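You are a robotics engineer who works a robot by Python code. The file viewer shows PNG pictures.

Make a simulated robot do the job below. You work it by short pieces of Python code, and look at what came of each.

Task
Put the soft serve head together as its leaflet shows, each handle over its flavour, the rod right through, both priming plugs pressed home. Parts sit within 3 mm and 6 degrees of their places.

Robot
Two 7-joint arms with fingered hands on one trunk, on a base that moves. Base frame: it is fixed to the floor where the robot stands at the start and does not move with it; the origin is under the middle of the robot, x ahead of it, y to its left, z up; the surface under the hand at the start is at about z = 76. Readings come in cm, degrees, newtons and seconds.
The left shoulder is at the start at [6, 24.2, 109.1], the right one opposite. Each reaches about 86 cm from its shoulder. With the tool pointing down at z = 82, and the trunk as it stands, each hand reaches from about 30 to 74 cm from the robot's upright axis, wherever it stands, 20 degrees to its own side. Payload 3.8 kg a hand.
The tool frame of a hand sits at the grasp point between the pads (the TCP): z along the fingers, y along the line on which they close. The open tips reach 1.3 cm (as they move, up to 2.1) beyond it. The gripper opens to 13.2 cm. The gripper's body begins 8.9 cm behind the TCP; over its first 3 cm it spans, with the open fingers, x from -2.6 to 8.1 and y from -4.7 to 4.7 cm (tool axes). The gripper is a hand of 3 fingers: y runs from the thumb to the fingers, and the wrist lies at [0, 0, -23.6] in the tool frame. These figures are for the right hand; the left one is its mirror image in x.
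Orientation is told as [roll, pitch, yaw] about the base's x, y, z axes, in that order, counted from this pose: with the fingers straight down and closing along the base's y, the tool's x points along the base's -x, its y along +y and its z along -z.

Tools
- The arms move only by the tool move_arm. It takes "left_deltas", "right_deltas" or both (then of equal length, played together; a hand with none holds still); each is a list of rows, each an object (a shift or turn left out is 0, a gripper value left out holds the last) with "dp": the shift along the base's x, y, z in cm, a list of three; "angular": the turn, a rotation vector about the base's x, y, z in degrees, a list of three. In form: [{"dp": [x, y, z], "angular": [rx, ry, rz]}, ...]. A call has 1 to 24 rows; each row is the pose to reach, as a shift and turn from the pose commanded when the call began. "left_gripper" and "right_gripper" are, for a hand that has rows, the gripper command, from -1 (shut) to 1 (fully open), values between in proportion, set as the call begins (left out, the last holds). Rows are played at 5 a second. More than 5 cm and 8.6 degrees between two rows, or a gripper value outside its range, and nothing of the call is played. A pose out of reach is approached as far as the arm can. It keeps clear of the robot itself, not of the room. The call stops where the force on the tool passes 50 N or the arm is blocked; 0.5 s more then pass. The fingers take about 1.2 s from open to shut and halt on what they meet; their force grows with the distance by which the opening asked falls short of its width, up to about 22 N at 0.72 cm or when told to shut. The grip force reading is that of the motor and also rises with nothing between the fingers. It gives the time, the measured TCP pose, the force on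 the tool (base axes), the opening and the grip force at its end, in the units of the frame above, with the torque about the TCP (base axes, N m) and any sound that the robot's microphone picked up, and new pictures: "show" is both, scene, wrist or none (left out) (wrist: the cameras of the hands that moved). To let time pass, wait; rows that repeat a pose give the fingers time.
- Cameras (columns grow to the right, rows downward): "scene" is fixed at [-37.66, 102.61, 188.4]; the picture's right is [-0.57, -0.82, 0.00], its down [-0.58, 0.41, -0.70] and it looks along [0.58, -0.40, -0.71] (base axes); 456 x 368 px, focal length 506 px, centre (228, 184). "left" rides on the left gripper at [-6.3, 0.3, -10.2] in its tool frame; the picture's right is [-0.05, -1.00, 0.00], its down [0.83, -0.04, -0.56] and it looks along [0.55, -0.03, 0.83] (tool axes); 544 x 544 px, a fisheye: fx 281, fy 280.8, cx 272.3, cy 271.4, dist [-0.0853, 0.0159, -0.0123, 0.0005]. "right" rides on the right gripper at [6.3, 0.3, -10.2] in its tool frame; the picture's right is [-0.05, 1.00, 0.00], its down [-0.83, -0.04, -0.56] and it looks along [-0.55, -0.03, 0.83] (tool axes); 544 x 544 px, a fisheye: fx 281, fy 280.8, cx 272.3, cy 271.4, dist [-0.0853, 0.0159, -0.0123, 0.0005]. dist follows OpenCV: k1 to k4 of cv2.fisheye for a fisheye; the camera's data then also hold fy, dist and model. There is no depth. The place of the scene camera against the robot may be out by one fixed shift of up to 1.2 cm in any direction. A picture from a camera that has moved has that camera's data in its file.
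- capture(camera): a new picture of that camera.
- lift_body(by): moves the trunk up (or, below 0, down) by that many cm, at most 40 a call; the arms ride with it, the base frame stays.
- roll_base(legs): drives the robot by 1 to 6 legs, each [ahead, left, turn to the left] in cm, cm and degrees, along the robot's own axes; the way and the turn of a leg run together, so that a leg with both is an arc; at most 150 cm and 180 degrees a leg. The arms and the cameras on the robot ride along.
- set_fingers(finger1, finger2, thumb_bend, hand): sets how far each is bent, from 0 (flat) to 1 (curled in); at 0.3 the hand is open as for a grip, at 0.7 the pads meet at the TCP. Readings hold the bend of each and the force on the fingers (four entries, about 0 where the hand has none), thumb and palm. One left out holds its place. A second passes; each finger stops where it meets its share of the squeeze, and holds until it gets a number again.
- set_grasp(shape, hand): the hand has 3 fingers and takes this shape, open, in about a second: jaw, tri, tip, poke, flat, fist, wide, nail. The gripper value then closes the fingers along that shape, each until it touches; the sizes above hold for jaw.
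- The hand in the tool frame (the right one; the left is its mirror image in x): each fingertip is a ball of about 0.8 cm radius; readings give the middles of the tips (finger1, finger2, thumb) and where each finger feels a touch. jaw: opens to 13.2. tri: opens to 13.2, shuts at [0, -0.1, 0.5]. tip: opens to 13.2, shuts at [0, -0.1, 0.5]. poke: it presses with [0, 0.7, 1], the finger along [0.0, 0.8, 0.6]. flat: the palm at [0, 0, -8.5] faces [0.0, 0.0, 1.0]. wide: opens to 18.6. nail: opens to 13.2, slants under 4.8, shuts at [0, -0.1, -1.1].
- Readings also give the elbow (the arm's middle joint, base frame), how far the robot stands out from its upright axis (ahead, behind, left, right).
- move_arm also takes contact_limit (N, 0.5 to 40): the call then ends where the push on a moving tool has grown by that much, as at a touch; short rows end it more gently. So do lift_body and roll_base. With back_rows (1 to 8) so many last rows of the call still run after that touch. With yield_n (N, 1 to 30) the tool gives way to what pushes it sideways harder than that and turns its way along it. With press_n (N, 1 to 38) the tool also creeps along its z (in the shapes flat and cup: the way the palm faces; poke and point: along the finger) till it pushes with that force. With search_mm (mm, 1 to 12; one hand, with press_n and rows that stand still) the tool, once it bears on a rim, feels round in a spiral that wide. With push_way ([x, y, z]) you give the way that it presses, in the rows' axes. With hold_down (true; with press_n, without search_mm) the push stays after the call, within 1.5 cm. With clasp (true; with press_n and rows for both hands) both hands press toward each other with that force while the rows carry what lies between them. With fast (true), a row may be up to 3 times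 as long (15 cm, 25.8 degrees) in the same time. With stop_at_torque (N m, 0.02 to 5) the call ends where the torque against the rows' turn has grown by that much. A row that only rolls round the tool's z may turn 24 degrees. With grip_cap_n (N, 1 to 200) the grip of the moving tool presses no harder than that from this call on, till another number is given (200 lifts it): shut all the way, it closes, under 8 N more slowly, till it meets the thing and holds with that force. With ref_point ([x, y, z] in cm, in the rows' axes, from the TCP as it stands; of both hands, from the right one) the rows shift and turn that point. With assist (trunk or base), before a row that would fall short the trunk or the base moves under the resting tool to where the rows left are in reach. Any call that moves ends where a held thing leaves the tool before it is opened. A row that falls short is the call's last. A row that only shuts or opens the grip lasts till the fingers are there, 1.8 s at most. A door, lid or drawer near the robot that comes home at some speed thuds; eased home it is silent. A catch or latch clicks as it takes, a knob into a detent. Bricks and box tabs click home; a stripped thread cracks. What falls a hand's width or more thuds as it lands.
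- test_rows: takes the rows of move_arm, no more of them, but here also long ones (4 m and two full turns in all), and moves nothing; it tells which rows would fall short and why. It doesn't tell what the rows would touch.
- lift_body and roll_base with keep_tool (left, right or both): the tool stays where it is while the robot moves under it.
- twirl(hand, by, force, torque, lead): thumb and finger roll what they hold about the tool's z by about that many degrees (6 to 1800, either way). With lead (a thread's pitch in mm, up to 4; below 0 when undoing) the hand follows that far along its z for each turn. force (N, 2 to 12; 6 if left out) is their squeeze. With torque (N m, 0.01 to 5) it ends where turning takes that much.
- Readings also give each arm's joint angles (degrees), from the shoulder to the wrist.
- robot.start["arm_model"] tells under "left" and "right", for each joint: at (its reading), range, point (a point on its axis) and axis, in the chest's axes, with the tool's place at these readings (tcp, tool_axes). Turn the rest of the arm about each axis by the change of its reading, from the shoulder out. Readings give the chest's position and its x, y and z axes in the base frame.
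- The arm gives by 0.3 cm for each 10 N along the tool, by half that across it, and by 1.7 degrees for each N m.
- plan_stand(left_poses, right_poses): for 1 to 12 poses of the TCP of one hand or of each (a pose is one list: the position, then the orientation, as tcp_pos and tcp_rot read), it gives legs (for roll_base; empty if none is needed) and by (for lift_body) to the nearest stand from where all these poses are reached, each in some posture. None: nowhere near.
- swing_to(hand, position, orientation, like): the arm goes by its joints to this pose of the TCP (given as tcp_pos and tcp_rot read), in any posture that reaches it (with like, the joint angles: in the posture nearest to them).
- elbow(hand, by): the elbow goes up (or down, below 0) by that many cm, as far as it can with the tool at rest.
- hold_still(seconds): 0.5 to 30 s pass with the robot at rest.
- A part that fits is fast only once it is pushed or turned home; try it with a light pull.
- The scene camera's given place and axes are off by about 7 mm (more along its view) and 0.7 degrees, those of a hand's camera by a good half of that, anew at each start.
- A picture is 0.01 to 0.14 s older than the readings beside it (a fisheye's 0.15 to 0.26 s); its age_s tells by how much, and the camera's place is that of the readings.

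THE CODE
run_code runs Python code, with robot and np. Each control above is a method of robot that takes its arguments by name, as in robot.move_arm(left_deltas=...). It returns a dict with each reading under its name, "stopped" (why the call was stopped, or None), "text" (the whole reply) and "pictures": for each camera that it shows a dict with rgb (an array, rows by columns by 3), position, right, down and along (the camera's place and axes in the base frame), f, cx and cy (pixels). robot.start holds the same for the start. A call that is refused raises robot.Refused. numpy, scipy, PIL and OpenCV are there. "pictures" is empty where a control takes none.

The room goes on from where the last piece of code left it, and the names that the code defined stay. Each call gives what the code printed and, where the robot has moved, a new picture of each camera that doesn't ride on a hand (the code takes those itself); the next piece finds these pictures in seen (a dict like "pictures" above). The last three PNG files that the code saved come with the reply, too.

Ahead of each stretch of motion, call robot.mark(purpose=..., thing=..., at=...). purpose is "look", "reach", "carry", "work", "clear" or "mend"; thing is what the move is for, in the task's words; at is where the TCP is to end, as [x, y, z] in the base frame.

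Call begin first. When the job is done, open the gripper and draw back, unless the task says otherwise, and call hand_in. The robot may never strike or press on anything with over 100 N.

Request:
begin()

```text
The code runs in /workdir/runs/start0.
t: 0.0
left_tcp_pos: [41.7, 47.55, 102.59]
left_tcp_rot: [0.0, 0.1, -0.1]
left_wrist_force: [-0.1, 0.5, 0.4]
left_torque: [0.02, 0.0, -0.02]
left_grip_width: 13.17
left_gripper_force: 0.1
left_shape: jaw
left_bend: [0.3, 0.3, 0.3]
left_finger forces: [0.0, 0.1, 0.1, 0.0, 0.1, 0.0]
left_fingertips: [[-1.22, 7.37, 0.46], [1.27, 7.4, 0.53], [-0.06, -7.44, 0.42]]
left_joint angles: [22.7, 114.5, 10.9, 95.7, -66.1, 95.6, -73.9]
left_elbow: [12.7, 53.01, 122.02]
right_tcp_pos: [37.04, 2.85, 114.56]
right_tcp_rot: [-0.1, 0.1, 0.1]
right_wrist_force: [-0.2, 0.3, 0.1]
right_torque: [-0.01, -0.01, -0.03]
right_grip_width: 13.17
right_gripper_force: 0.1
right_shape: jaw
right_bend: [0.3, 0.3, 0.3]
right_finger forces: [0.0, 0.1, 0.0, 0.0, 0.0, 0.1]
right_fingertips: [[1.22, 7.5, 0.52], [-1.25, 7.37, 0.47], [-0.02, -7.52, 0.29]]
right_joint angles: [132.1, 34.5, -51.3, 92.2, 114.2, -115.2, 7.1]
right_elbow: [37.56, -23.71, 124.18]
trunk travel left (down, up): [-40.0, 8.2]
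robot x, y, heading: [0.02, 0.01, -0.1]
stands out: [50.5, 28.0, 60.3, 31.0]
chest position: [3.37, 0.04, 110.17]
chest axes: [[0.9148, 0.0, -0.4039], [0.0, 1.0, 0.0], [0.4039, 0.0, 0.9148]]
at 0 s; pictures: scene
```

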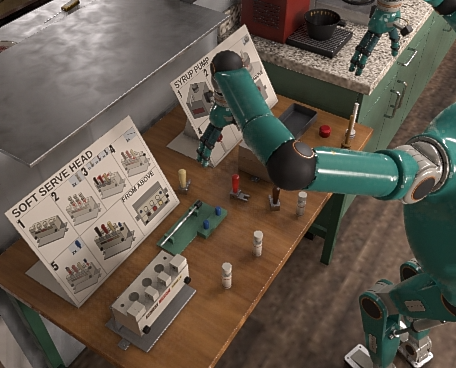

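```python
from PIL import Image
import cv2, os
print(os.getcwd())
print(robot.start.keys())
P={}
for c in ['scene','left','right']:
    r=robot.capture(camera=c)
    p=r['pictures'][c]; P[c]=p
    print(c,{k:v for k,v in p.items() if k!='rgb'})
    im=Image.fromarray(p['rgb']); 
    s=3 if c=='scene' else 2
    im.resize((im.width*s,im.height*s),Image.LANCZOS).save(c+'.png')
print(robot.start['arm_model'])
```

```text
/workdir/runs/start0
dict_keys(['stopped', 'text', 't', 'left_tcp_pos', 'left_tcp_rot', 'left_wrist_force', 'left_torque', 'left_grip_width', 'left_gripper_force', 'left_shape', 'left_bend', 'left_finger forces', 'left_fingertips', 'left_joint angles', 'left_elbow', 'right_tcp_pos', 'right_tcp_rot', 'right_wrist_force', 'right_torque', 'right_grip_width', 'right_gripper_force', 'right_shape', 'right_bend', 'right_finger forces', 'right_fingertips', 'right_joint angles', 'right_elbow', 'trunk travel left (down, up)', 'robot x, y, heading', 'stands out', 'chest position', 'chest axes', 'pictures', 'arm_model'])
scene {'position': array([-37.66, 102.61, 188.4 ]), 'right': array([-0.5722, -0.8201,  0.    ]), 'down': array([-0.5828,  0.4066, -0.7036]), 'along': array([ 0.577 , -0.4026, -0.7106]), 'f': 505.5, 'cx': 228.0, 'cy': 184.0, 'age_s': 0.115}
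left {'position': array([ 48.01,  47.87, 112.75]), 'right': array([ 5.310e-02, -9.985e-01,  2.000e-04]), 'down': array([-0.8307, -0.0441,  0.555 ]), 'along': array([-0.5542, -0.0296, -0.8319]), 'f': 281.0, 'cx': 272.3, 'cy': 271.4, 'fy': 280.8, 'dist': array([-0.0853,  0.0159, -0.0123,  0.0005]), 'model': 'fisheye', 'age_s': 0.199}
right {'position': array([ 30.75,   3.02, 124.81]), 'right': array([ 0.0519,  0.9986, -0.0018]), 'down': array([ 0.831 , -0.0423,  0.5547]), 'along': array([ 0.5538, -0.0302, -0.832 ]), 'f': 281.0, 'cx': 272.3, 'cy': 271.4, 'fy': 280.8, 'dist': array([-0.0853,  0.0159, -0.0123,  0.0005]), 'model': 'fisheye', 'age_s': 0.234}
{'left': {'at': [22.66, 114.5, 10.87, 95.73, -66.15, 95.64, -73.89], 'range': [[-66.0, 170.0], [-23.0, 147.0], [-147.0, 147.0], [2.0, 144.0], [-164.0, 164.0], [-115.0, 115.0], [-172.0, 172.0]], 'point': [[2.0, 17.39, 0.0], [2.79, 24.24, 0.15], [2.31, 33.07, 4.07], [3.67, 53.13, 14.75], [11.73, 53.13, 20.63], [28.62, 47.54, 30.27], [30.84, 47.54, 25.24]], 'axis': [[0.0, -0.9553, -0.2955], [0.9228, -0.1139, 0.3681], [0.049, -0.9129, -0.4053], [0.5493, 0.3635, -0.7524], [-0.8349, 0.276, -0.4762], [0.2537, 0.9608, 0.112], [-0.404, 0.0001, 0.9148]], 'slides': [False, False, False, False, False, False, False], 'tcp': [38.17, 47.54, 8.65], 'tool_axes': [[-0.9148, -0.0001, -0.404], [-0.0001, 1.0, -0.0001], [0.404, -0.0001, -0.9148]]}, 'right': {'at': [132.15, 34.49, -51.34, 92.19, 114.2, -115.16, 7.09], 'range': [[-66.0, 170.0], [-23.0, 147.0], [-147.0, 147.0], [2.0, 144.0], [-164.0, 164.0], [-115.0, 115.0], [-172.0, 172.0]], 'point': [[2.0, -17.39, 0.0], [3.51, -23.28, 3.26], [10.36, -24.2, 10.03], [25.6, -23.69, 26.92], [25.06, -15.32, 32.31], [19.52, 2.86, 39.27], [21.74, 2.86, 34.24]], 'axis': [[0.0, -0.9553, 0.2955], [0.6711,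 -0.2191, -0.7083], [0.7079, -0.0948, 0.7], [-0.6618, -0.4355, 0.6103], [-0.2739, 0.8982, 0.3439], [0.9078, 0.1234, 0.4008], [0.4039, 0.0001, -0.9148]], 'slides': [False, False, False, False, False, False, False], 'tcp': [29.06, 2.86, 17.65], 'tool_axes': [[-0.9148, 0.0001, -0.4039], [0.0, 1.0, 0.0001], [0.4039, 0.0001, -0.9148]]}}
at 0 s; pictures: scene.png, left.png, right.png
```

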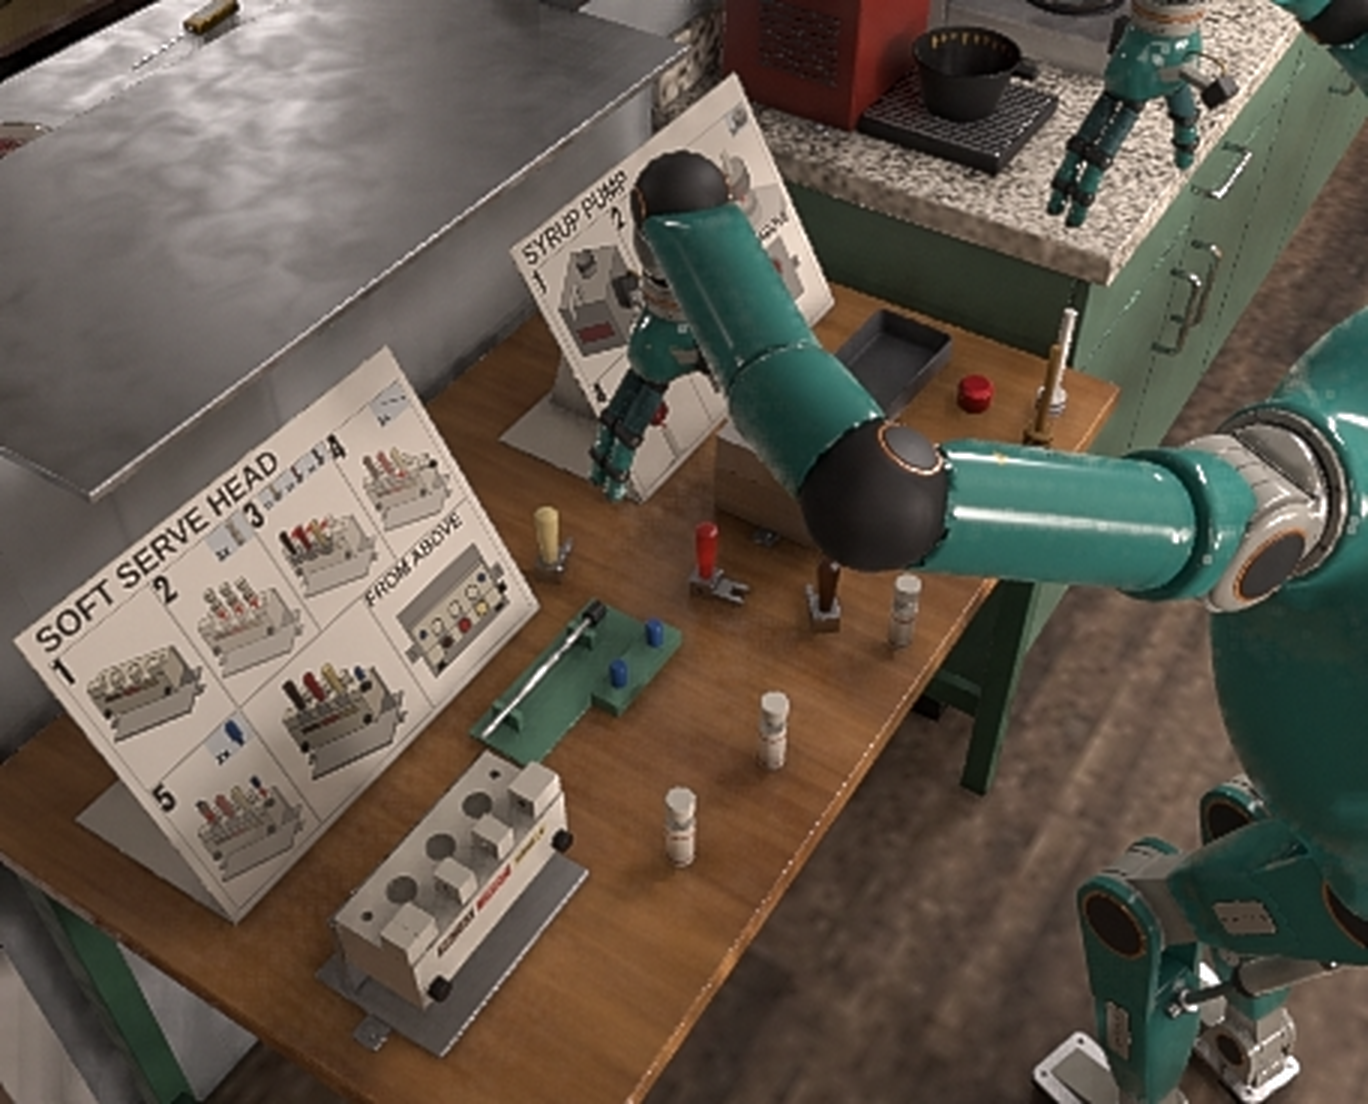

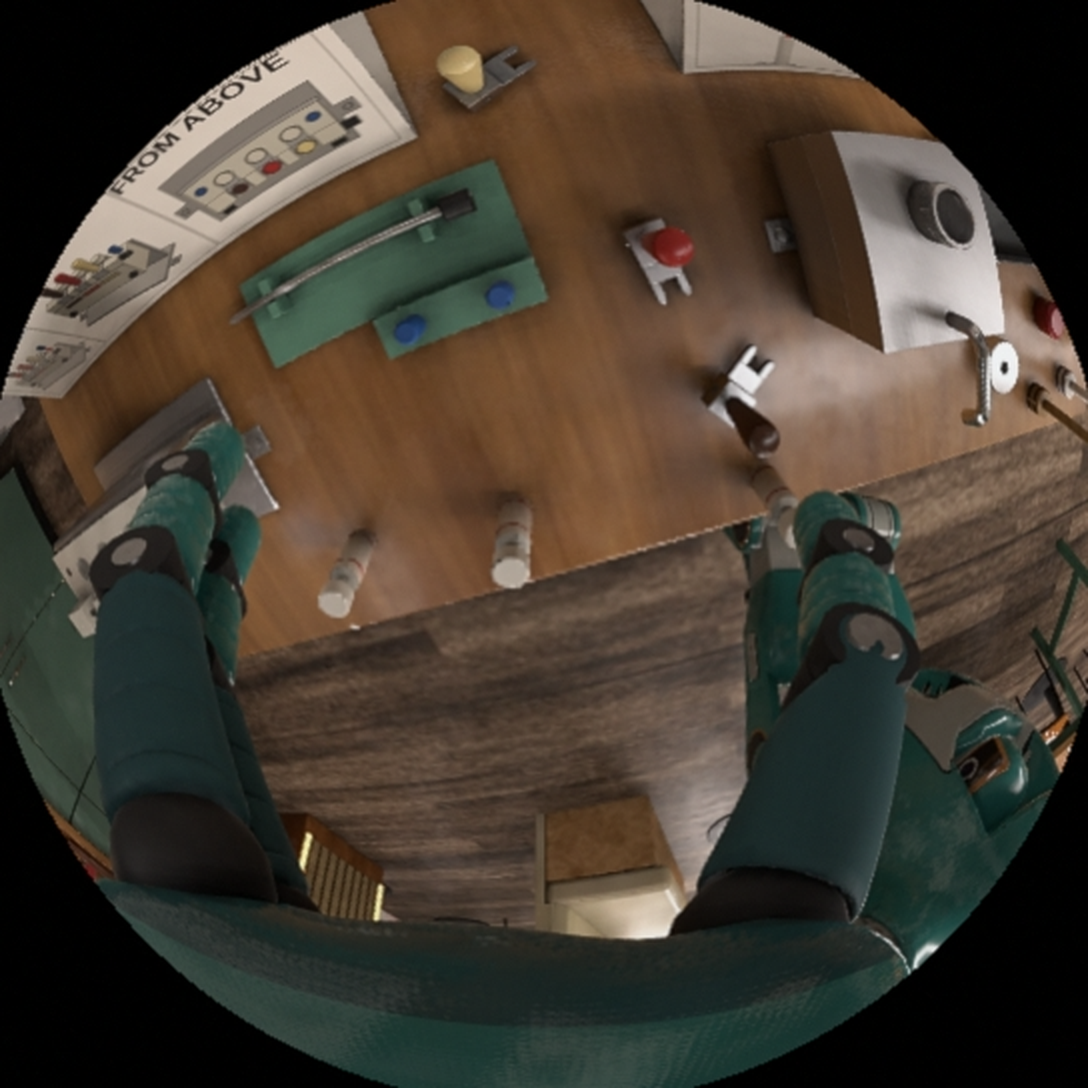

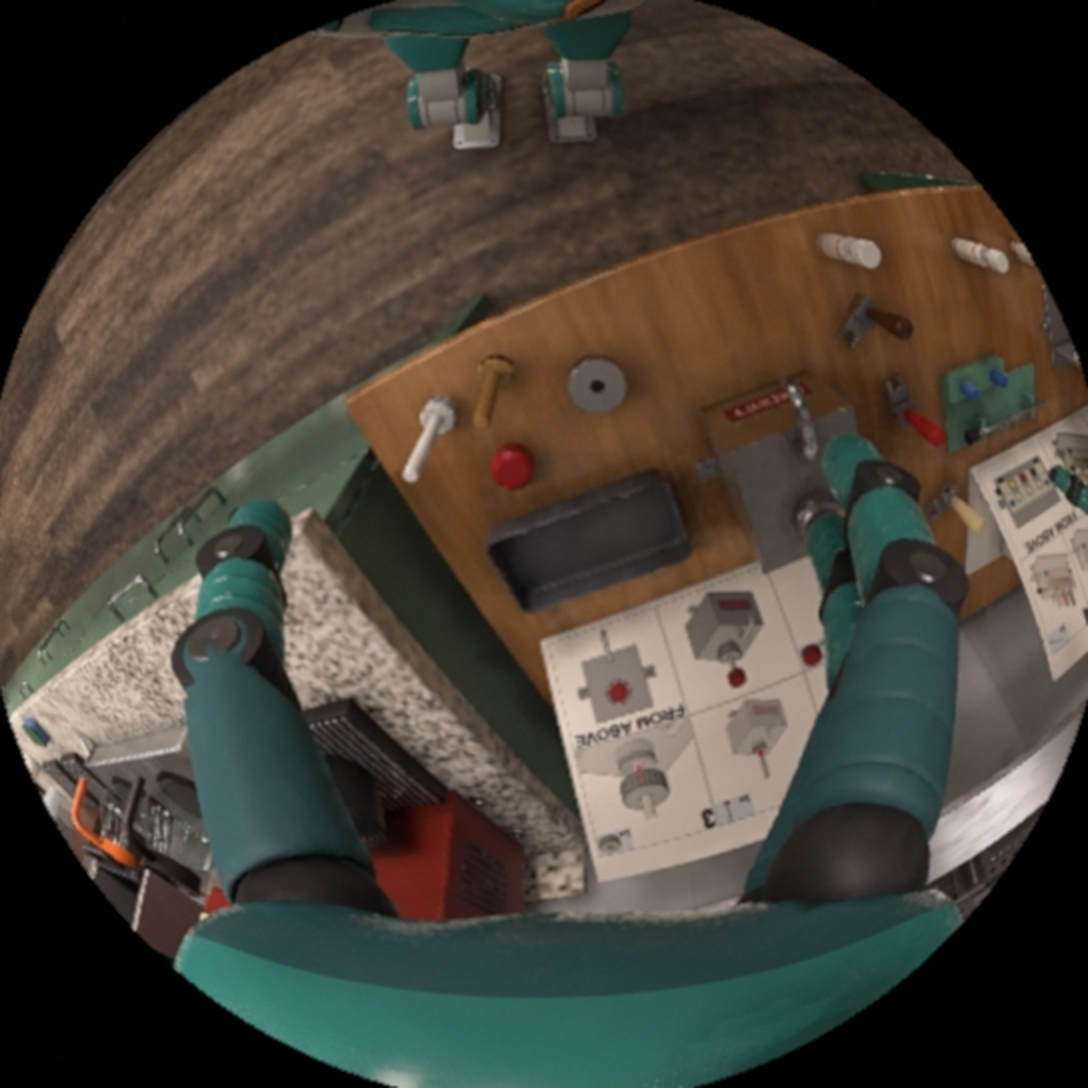

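```python
from scipy.spatial.transform import Rotation as Rot
def cap(c,n=4):
    ps=[robot.capture(camera=c)['pictures'][c] for _ in range(n)]
    p=dict(ps[-1]); p['rgb']=np.mean([q['rgb'].astype(np.float32) for q in ps],0)
    return p
def camR(p):
    R=np.stack([p['right'],p['down'],p['along']],1)
    U,S,Vt=np.linalg.svd(R); return U@Vt
def proj(p,X):
    X=np.asarray(X,float); sh=X.shape[:-1]
    c=(X.reshape(-1,3)-p['position'])@camR(p)
    if p.get('model')=='fisheye':
        r=np.hypot(c[:,0],c[:,1]); th=np.arctan2(r,c[:,2]); k=p['dist']
        td=th*(1+k[0]*th**2+k[1]*th**4+k[2]*th**6+k[3]*th**8)
        s=td/np.maximum(r,1e-9)
        uv=np.stack([p['f']*c[:,0]*s+p['cx'],p['fy']*c[:,1]*s+p['cy']],1)
        uv[th>1.45]=-1000
    else:
        uv=np.stack([p['f']*c[:,0]/c[:,2]+p['cx'],p['f']*c[:,1]/c[:,2]+p['cy']],1)
    return uv.reshape(sh+(2,))
def ray(p,u,v):
    if p.get('model')=='fisheye':
        x=(u-p['cx'])/p['f']; y=(v-p['cy'])/p['fy']; td=np.hypot(x,y); k=p['dist']; th=td
        for _ in range(30):
            f=th*(1+k[0]*th**2+k[1]*th**4+k[2]*th**6+k[3]*th**8)-td
            df=1+3*k[0]*th**2+5*k[1]*th**4+7*k[2]*th**6+9*k[3]*th**8
            th-=f/df
        s=np.sin(th)/max(td,1e-9); c=np.array([x*s,y*s,np.cos(th)])
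    else:
        c=np.array([(u-p['cx'])/p['f'],(v-p['cy'])/p['f'],1]); c/=np.linalg.norm(c)
    return camR(p)@c
def onz(p,u,v,z):
    d=ray(p,u,v); return p['position']+d*(z-p['position'][2])/d[2]
def tri(obs):
    A=np.zeros((3,3)); b=np.zeros(3); L=[]
    for p,u,v in obs:
        d=ray(p,u,v); M=np.eye(3)-np.outer(d,d); A+=M; b+=M@p['position']; L.append((M,p['position']))
    X=np.linalg.solve(A,b)
    return X,[round(float(np.linalg.norm(M@(X-o))),2) for M,o in L]
def crop(p,x0,y0,x1,y1,s,name,grid=0,gain=1.0):
    im=np.clip(p['rgb']*gain,0,255).astype(np.float32)
    W=int((x1-x0)*s);H=int((y1-y0)*s)
    mx,my=np.meshgrid(x0+np.arange(W)/s,y0+np.arange(H)/s)
    o=cv2.remap(im,mx.astype(np.float32),my.astype(np.float32),cv2.INTER_CUBIC)
    o=np.clip(o,0,255).astype(np.uint8).copy()
    if grid:
        for x in range(int(np.ceil(x0/grid))*grid,int(x1),grid):
            X=int((x-x0)*s); cv2.line(o,(X,0),(X,8),(255,255,0),1); cv2.putText(o,str(x),(X+2,20),0,0.4,(255,255,0),1)
        for y in range(int(np.ceil(y0/grid))*grid,int(y1),grid):
            Y=int((y-y0)*s); cv2.line(o,(0,Y),(8,Y),(255,255,0),1); cv2.putText(o,str(y),(10,Y+4),0,0.4,(255,255,0),1)
    if name: Image.fromarray(o).save(name)
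    return o
def planeview(p,O,U,V,w,h,res,name=None,gain=1.0):
    # O: top-left corner, U: right, V: down
    O,U,V=map(lambda a:np.asarray(a,float),(O,U,V))
    a,b=np.meshgrid(np.arange(int(w*res))/res,np.arange(int(h*res))/res)
    X=O+a[...,None]*U+b[...,None]*V
    uv=proj(p,X).astype(np.float32)
    o=cv2.remap(np.asarray(p['rgb'],np.float32)*gain,uv[...,0],uv[...,1],cv2.INTER_CUBIC)
    o=np.clip(o,0,255).astype(np.uint8).copy()
    if name: Image.fromarray(o).save(name)
    return o
S0=cap('scene',12); L0=cap('left',8); R0=cap('right',8)
src=np.float32([[15/3,640/3],[388/3,347/3],[540/3,607/3],[236/3,921/3]])
dst=np.float32([[0,0],[1400,0],[1400,1000],[0,1000]])
H=cv2.getPerspectiveTransform(src,dst)
o=cv2.warpPerspective(S0['rgb'],H,(1400,1000),flags=cv2.INTER_LANCZOS4)
Image.fromarray(np.clip(o*1.2,0,255).astype(np.uint8)).save('a.png')
crop(S0,95,235,215,360,9,'b.png',10,1.2)
crop(S0,150,155,320,300,7,'c.png',10,1.2)
```

```text
at 0 s; pictures: a.png, b.png, c.png
```

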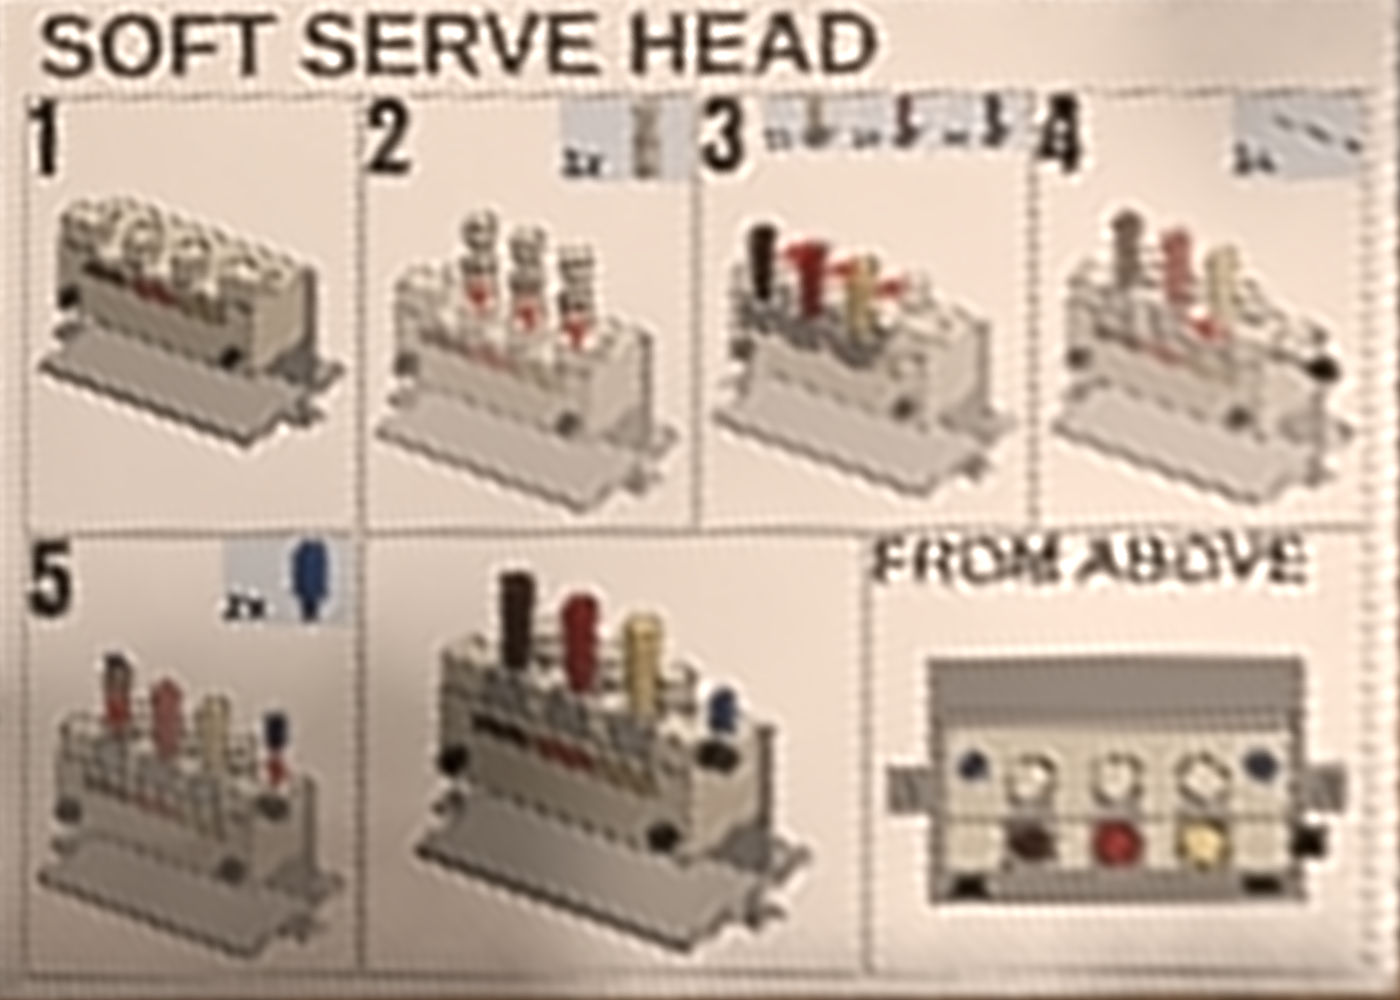

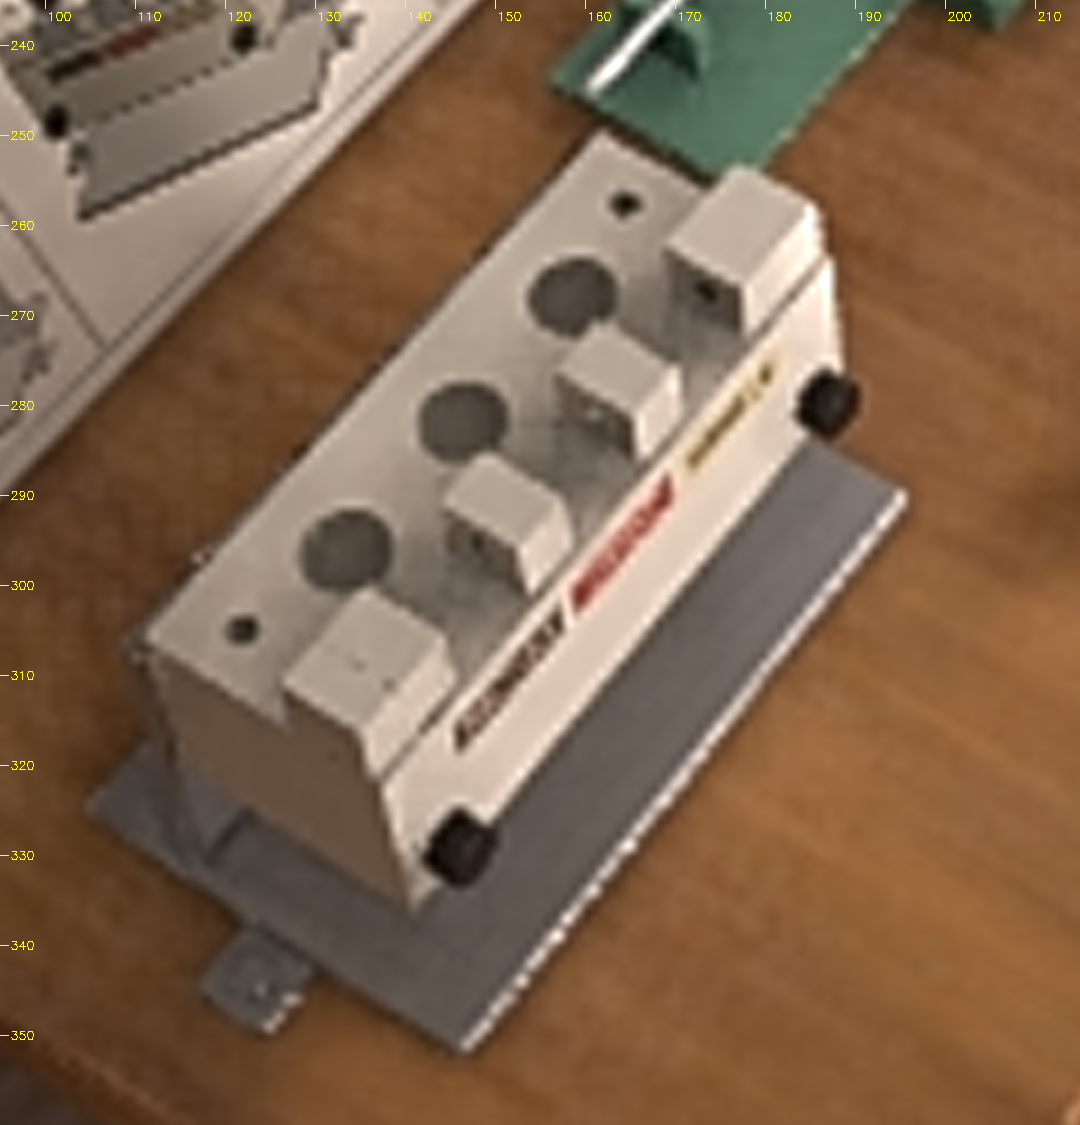

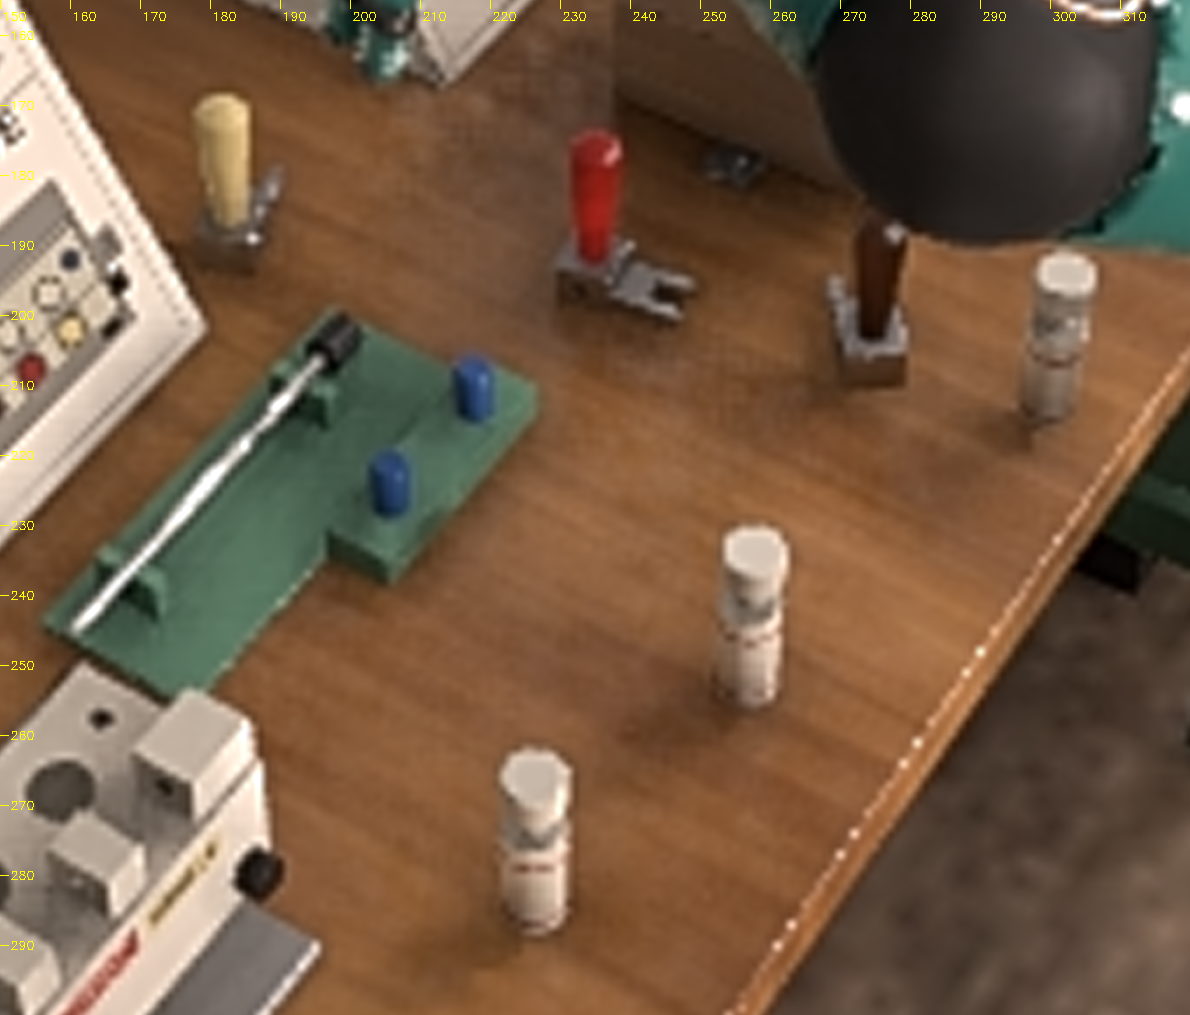

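```python
crop(L0,100,0,410,320,4,'a.png',10,1.2)
crop(R0,390,100,544,280,7,'b.png',10,1.2)
crop(L0,0,170,190,340,6,'c.png',10,1.2)
```

```text
at 0 s; pictures: a.png, b.png, c.png
```

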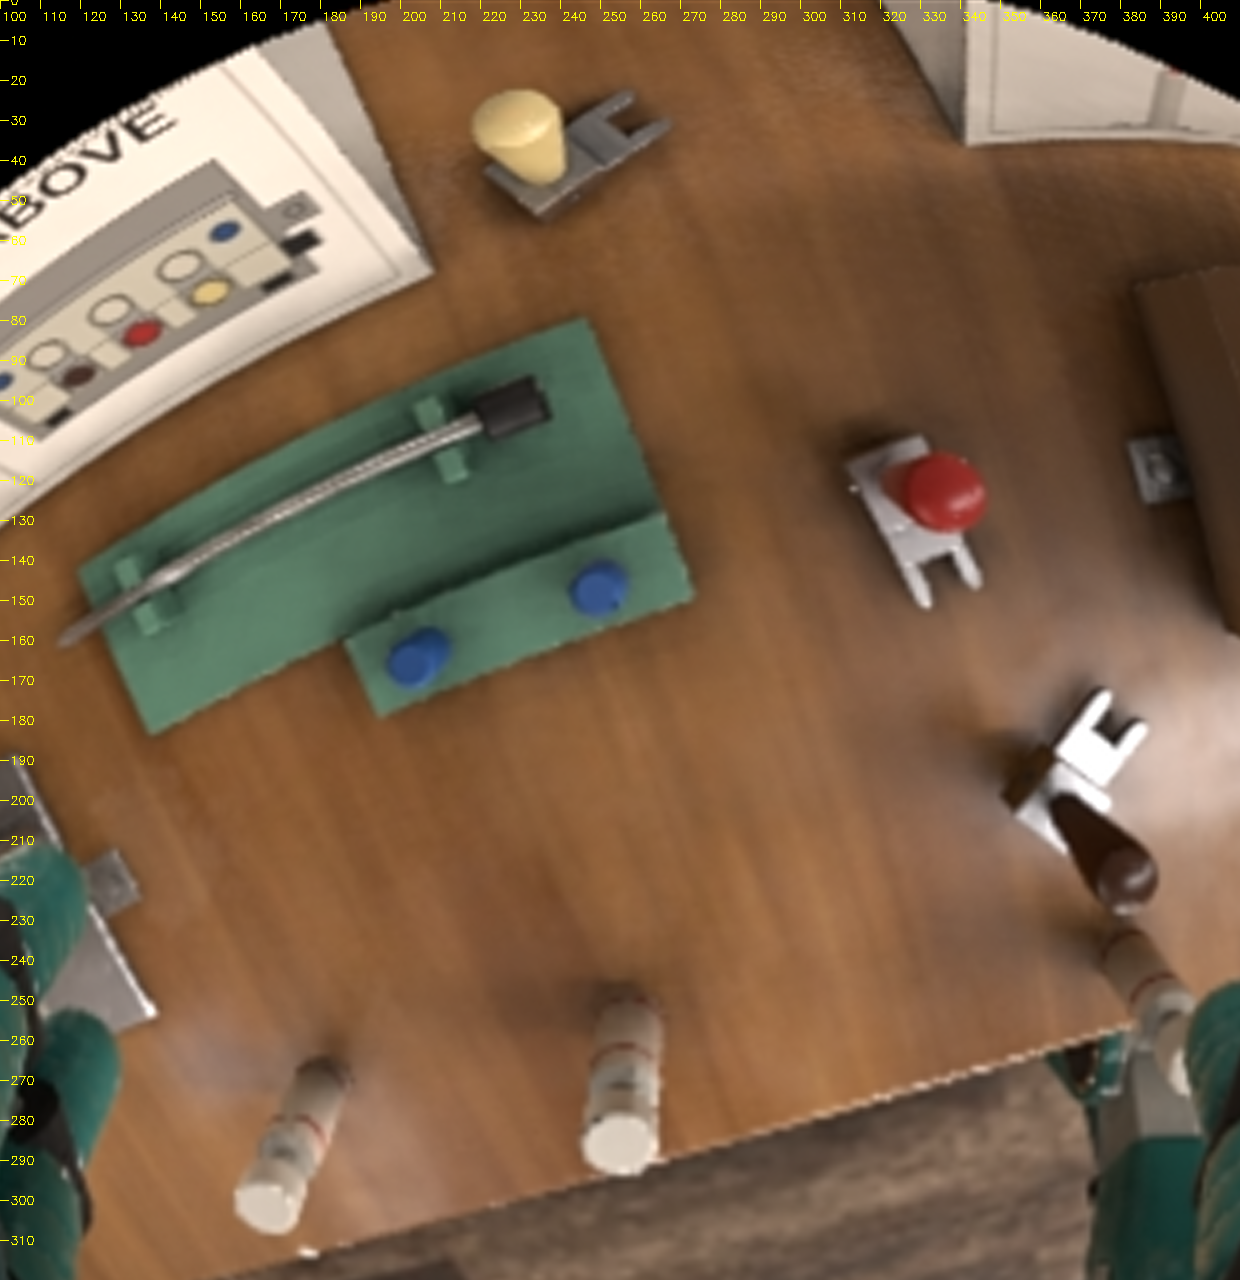

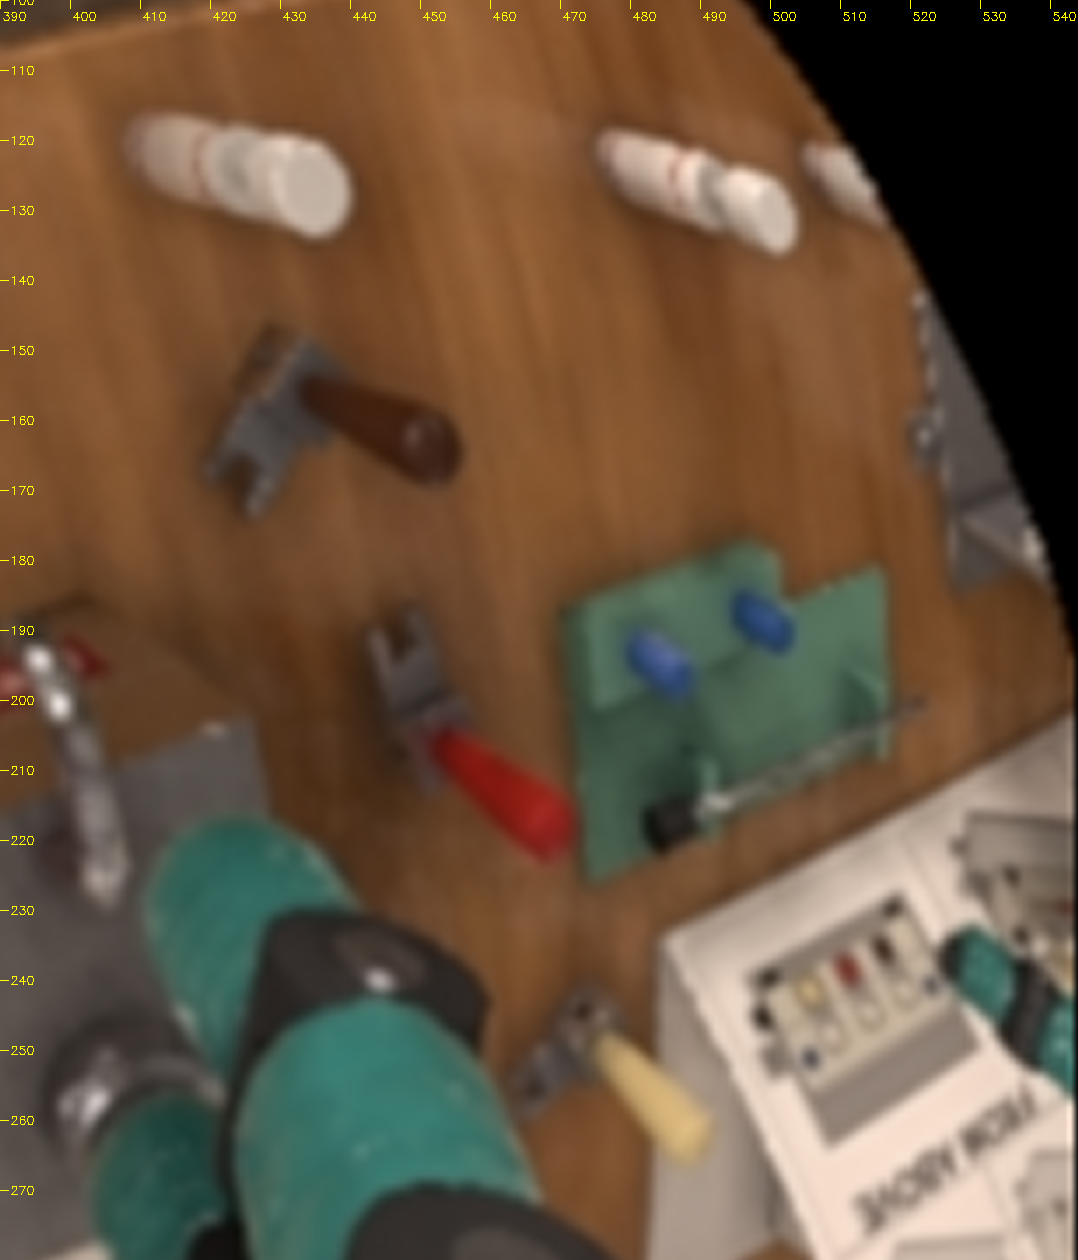

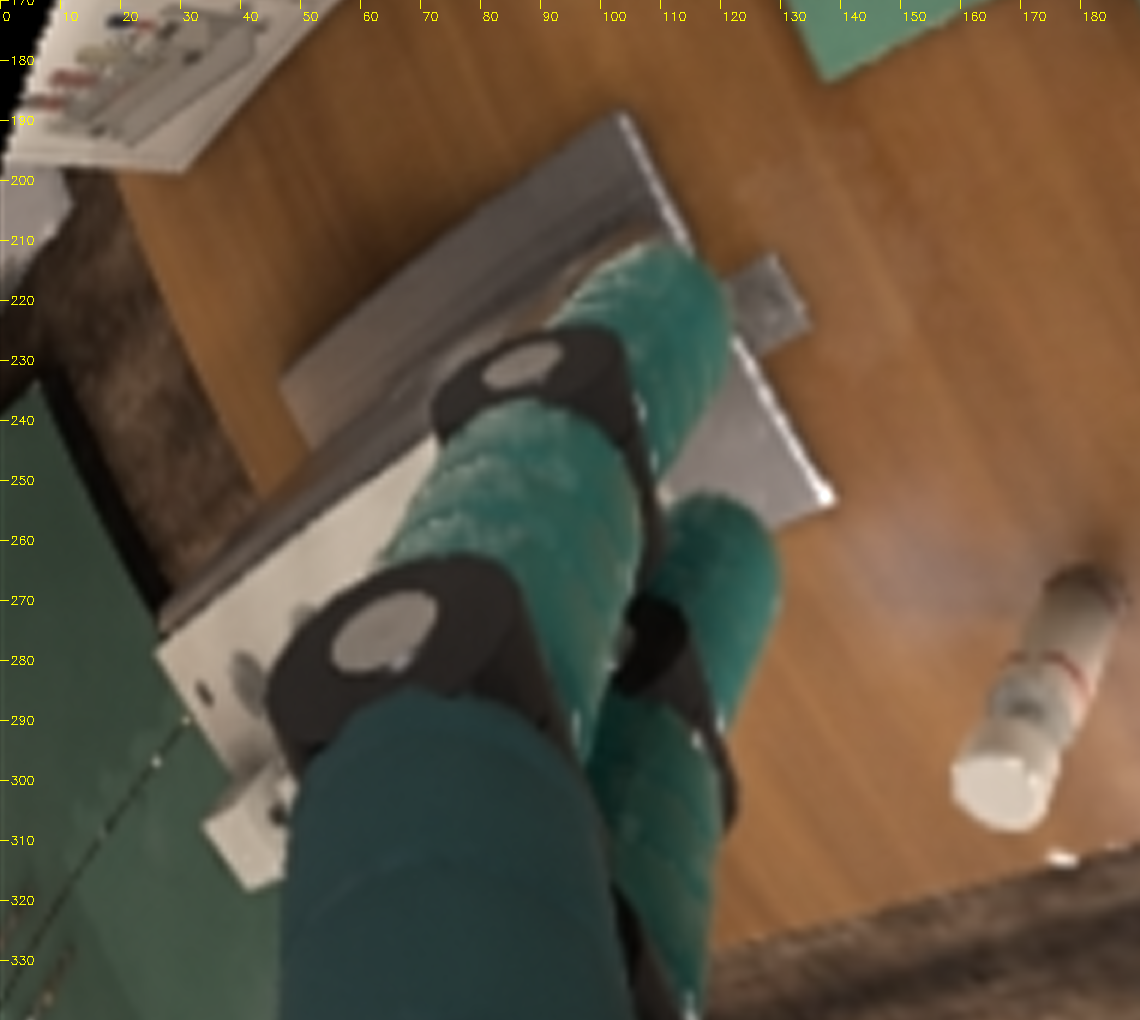

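```python
np.set_printoptions(precision=2,suppress=True,linewidth=160)
def s7(x,y): return (S0,150+x/7,155+y/7)
def s9(x,y): return (S0,95+x/9,235+y/9)
def l4(x,y): return (L0,100+x/4,y/4)
def l6(x,y): return (L0,x/6,170+y/6)
def r7(x,y): return (R0,390+x/7,100+y/7)
pts={
'vA_top':[s7(536,775),l4(268,1207)],
'vB_top':[s7(755,551),l4(620,1143),r7(768,213)],
'vC_top':[s7(1066,274),r7(313,189)],
'yel_top':[s7(222,108),l4(515,117),r7(692,1137)],
'red_top':[s7(597,146),l4(947,492),r7(550,830)],
'brn_top':[l4(1130,880),r7(436,448)],
'plug1':[s7(391,463),l4(410,666),r7(778,634)],
'plug2':[s7(474,369),l4(597,589),r7(675,678)],
'rodtip':[s7(74,630),l4(61,642),r7(925,706)],
'rodknob':[s7(335,339),l4(513,407),r7(671,825)],
'trayc1':[s7(42,622),l4(78,572)],
'trayc2':[s7(335,309),l4(586,318),r7(590,882)],
'trayc3':[s7(538,388),l4(694,596),r7(582,606)],
'trayc4':[s7(390,562),l4(381,717),r7(770,550)],
'platefr':[s9(906,495),l6(833,501)],
'holeL':[s9(242,630),l6(205,692)],
'topBL':[s9(146,636),l6(156,652)],
'lugBL':[s9(284,682),l6(203,826)],
'lugFL':[s9(358,725),l6(250,890)],
'leafBR':[s7(207,327),l4(434,271),r7(665,937)],
'leafBL':[(S0,236/3,921/3),l6(183,172)],
}
for k,o in pts.items():
    X,e=tri(o); print(k,X,e)
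print(onz(*s9(466,1052),76.3), onz(*s9(88,805),76.3), onz(*l6(620,113),76.3), onz(*l6(278,383),76.3), onz(*l6(833,501),76.3))
for z in [87,88,89]:
    print(z,[onz(*s9(*q),z) for q in [(242,630),(346,550),(463,421),(572,296),(625,204)]])
```

```text
vA_top [23.38 60.88 84.81] [0.35, 0.35]
vB_top [26.92 48.25 84.33] [0.46, 0.68, 0.46]
vC_top [31.03 28.99 84.82] [0.08, 0.08]
yel_top [58.21 52.25 84.56] [0.73, 0.54, 0.67]
red_top [47.52 40.71 84.52] [0.67, 0.67, 0.47]
brn_top [36.94 34.14 83.89] [0.16, 0.16]
plug1 [41.2  55.19 80.32] [0.42, 0.64, 0.59]
plug2 [43.53 49.66 80.21] [0.48, 0.63, 0.52]
rodtip [42.73 68.98 78.41] [0.2, 0.46, 0.45]
rodknob [49.33 52.64 78.65] [0.51, 0.54, 0.55]
trayc1 [44.94 69.31 77.16] [0.0, 0.0]
trayc2 [52.56 50.79 76.58] [0.46, 0.54, 0.48]
trayc3 [42.8  46.85 77.62] [0.66, 0.6, 0.73]
trayc4 [38.82 56.89 77.72] [0.39, 0.6, 0.56]
platefr [26.34 68.32 76.85] [0.18, 0.18]
holeL [26.28 87.38 87.68] [0.05, 0.05]
topBL [27.52 89.47 87.72] [0.09, 0.09]
lugBL [23.05 87.59 89.92] [0.14, 0.14]
lugFL [20.86 86.6  89.95] [0.04, 0.04]
leafBR [54.58 55.84 76.73] [0.5, 0.44, 0.55]
leafBL [38.72 94.82 76.85] [0.05, 0.05]
[18.78 86.49 76.3 ] [30.95 91.51 76.3 ] [37.85 73.8  76.3 ] [30.35 92.12 76.3 ] [26.11 68.79 76.3 ]
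87 [array([26.67, 87.25, 87.  ]), array([27.25, 84.  , 87.  ]), array([29.  , 79.66, 87.  ]), array([30.84, 75.35, 87.  ]), array([32.67, 72.65, 87.  ])]
88 [array([26.03, 87.41, 88.  ]), array([26.61, 84.19, 88.  ]), array([28.34, 79.89, 88.  ]), array([30.16, 75.61, 88.  ]), array([31.98, 72.95, 88.  ])]
89 [array([25.4 , 87.56, 89.  ]), array([25.97, 84.37, 89.  ]), array([27.68, 80.11, 89.  ]), array([29.49, 75.88, 89.  ]), array([31.29, 73.24, 89.  ])]
at 0 s; pictures: none, as the robot has not moved
```

```python
TH=np.radians(22.3); O0=np.array([28.55,79.8,0])
Uh=np.array([np.cos(TH),np.sin(TH),0]); Vh=np.array([-np.sin(TH),np.cos(TH),0]); Zh=np.array([0,0,1.])
def toH(X): d=np.asarray(X)-O0; return np.array([d@Uh,d@Vh,d[2]])
def frH(u,v,z): return O0+u*Uh+v*Vh+z*Zh
def s3(x,y): return (S0,(x+.5)/3-.5,(y+.5)/3-.5)
for n,q,z in [('edge',(640,1085),76.3),('edge',(990,580),76.3),('corner',(1118,385),76.3),('leg',(978,790),0),('legL',(170,1100),30),('foot',(1035,1075),2),('foot',(1080,1036),2),('knee',(1080,900),50),('belly',(1212,650),85),('syrup',(718,512),76.3)]:
    X=onz(*s3(*q),z); print(n,X,toH(X))
# leaflet top corners: lie over v of the bottom corners
for q,vv in [((388,347),-32.1),((15,640),10.0)]:
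    p,u,v=s3(*q); d=ray(p,u,v); t=(vv-toH(p['position'])[1])/(d@Vh); print('leaf top',toH(p['position']+t*d))
X,e=tri([s3(641,500),(L0,341.5,36)]); print('leaf2 BL',toH(X),e)
for k,o in pts.items(): print(k,toH(tri(o)[0]))
for q,z in [((418,66),None)]:
    pass
X,e=tri([(L0,442,176),(R0,425,203)]);print('syrup top FL',toH(X),e)
X,e=tri([(L0,501,167),(R0,359,229)]);print('syrup top FR',toH(X),e)
X,e=tri([(L0,488,208),(R0,395,193)]);print('spout',toH(X),e)
print(toH(onz(L0,383,71,76.3)),toH(onz(L0,407,158,76.3)))
a=planeview(L0,frH(30,15,76.3),-Vh,-Uh,85,58,14,'a.png',1.2)
a=planeview(S0,frH(30,15,76.3),-Vh,-Uh,85,58,14,'b.png',1.2)
```

```text
edge [ 7.95 75.02 76.3 ] [-20.87   3.4   76.3 ]
edge [32.34 15.75 76.3 ] [-20.8 -60.7  76.3]
corner [ 47.07 -18.2   76.3 ] [-20.05 -97.7   76.3 ]
leg [ 48.53 -11.62   0.  ] [-16.21 -92.16   0.  ]
legL [ 54.5  106.32  30.  ] [34.07 14.69 30.  ]
foot [10.14 14.2   2.  ] [-41.92 -53.71   2.  ]
foot [10.67  5.55  2.  ] [-44.72 -61.91   2.  ]
knee [ 9.12 19.54 50.  ] [-40.84 -48.39  50.  ]
belly [ 8.99 12.08 85.  ] [-43.8  -55.24  85.  ]
syrup [56.4  32.68 76.3 ] [  7.89 -54.17  76.3 ]
leaf top [ 30.08 -32.1  103.36]
leaf top [ 30.64  10.   102.81]
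leaf2 BL [ 14.01 -48.56  79.38] [0.05, 0.05]
vA_top [-11.96 -15.55  84.81]
vB_top [-13.48 -28.57  84.33]
vC_top [-16.98 -47.95  84.82]
yel_top [ 16.98 -36.74  84.56]
red_top [  2.72 -43.37  84.52]
brn_top [ -9.56 -45.43  83.89]
plug1 [  2.36 -27.57  80.32]
plug2 [  2.42 -33.57  80.21]
rodtip [  9.01 -15.39  78.41]
rodknob [  8.92 -33.02  78.65]
trayc1 [ 11.19 -15.92  77.16]
trayc2 [ 11.21 -35.95  76.58]
trayc3 [  0.68 -35.89  77.62]
trayc4 [  0.81 -25.09  77.72]
platefr [-6.4  -9.79 76.85]
holeL [ 0.77  7.88 87.68]
topBL [ 2.72  9.34 87.72]
lugBL [-2.13  9.29 89.92]
lugFL [-4.54  9.21 89.95]
leafBR [ 14.99 -32.05  76.73]
leafBL [15.11 10.04 76.85]
syrup top FL [ -5.12 -54.01  85.38] [0.24, 0.24]
syrup top FR [ -5.25 -66.69  85.1 ] [0.63, 0.63]
spout [ -9.71 -60.07  87.77] [0.04, 0.04]
[  8.45 -53.49  76.3 ] [ -5.07 -53.41  76.3 ]
at 0 s; pictures: a.png, b.png
```

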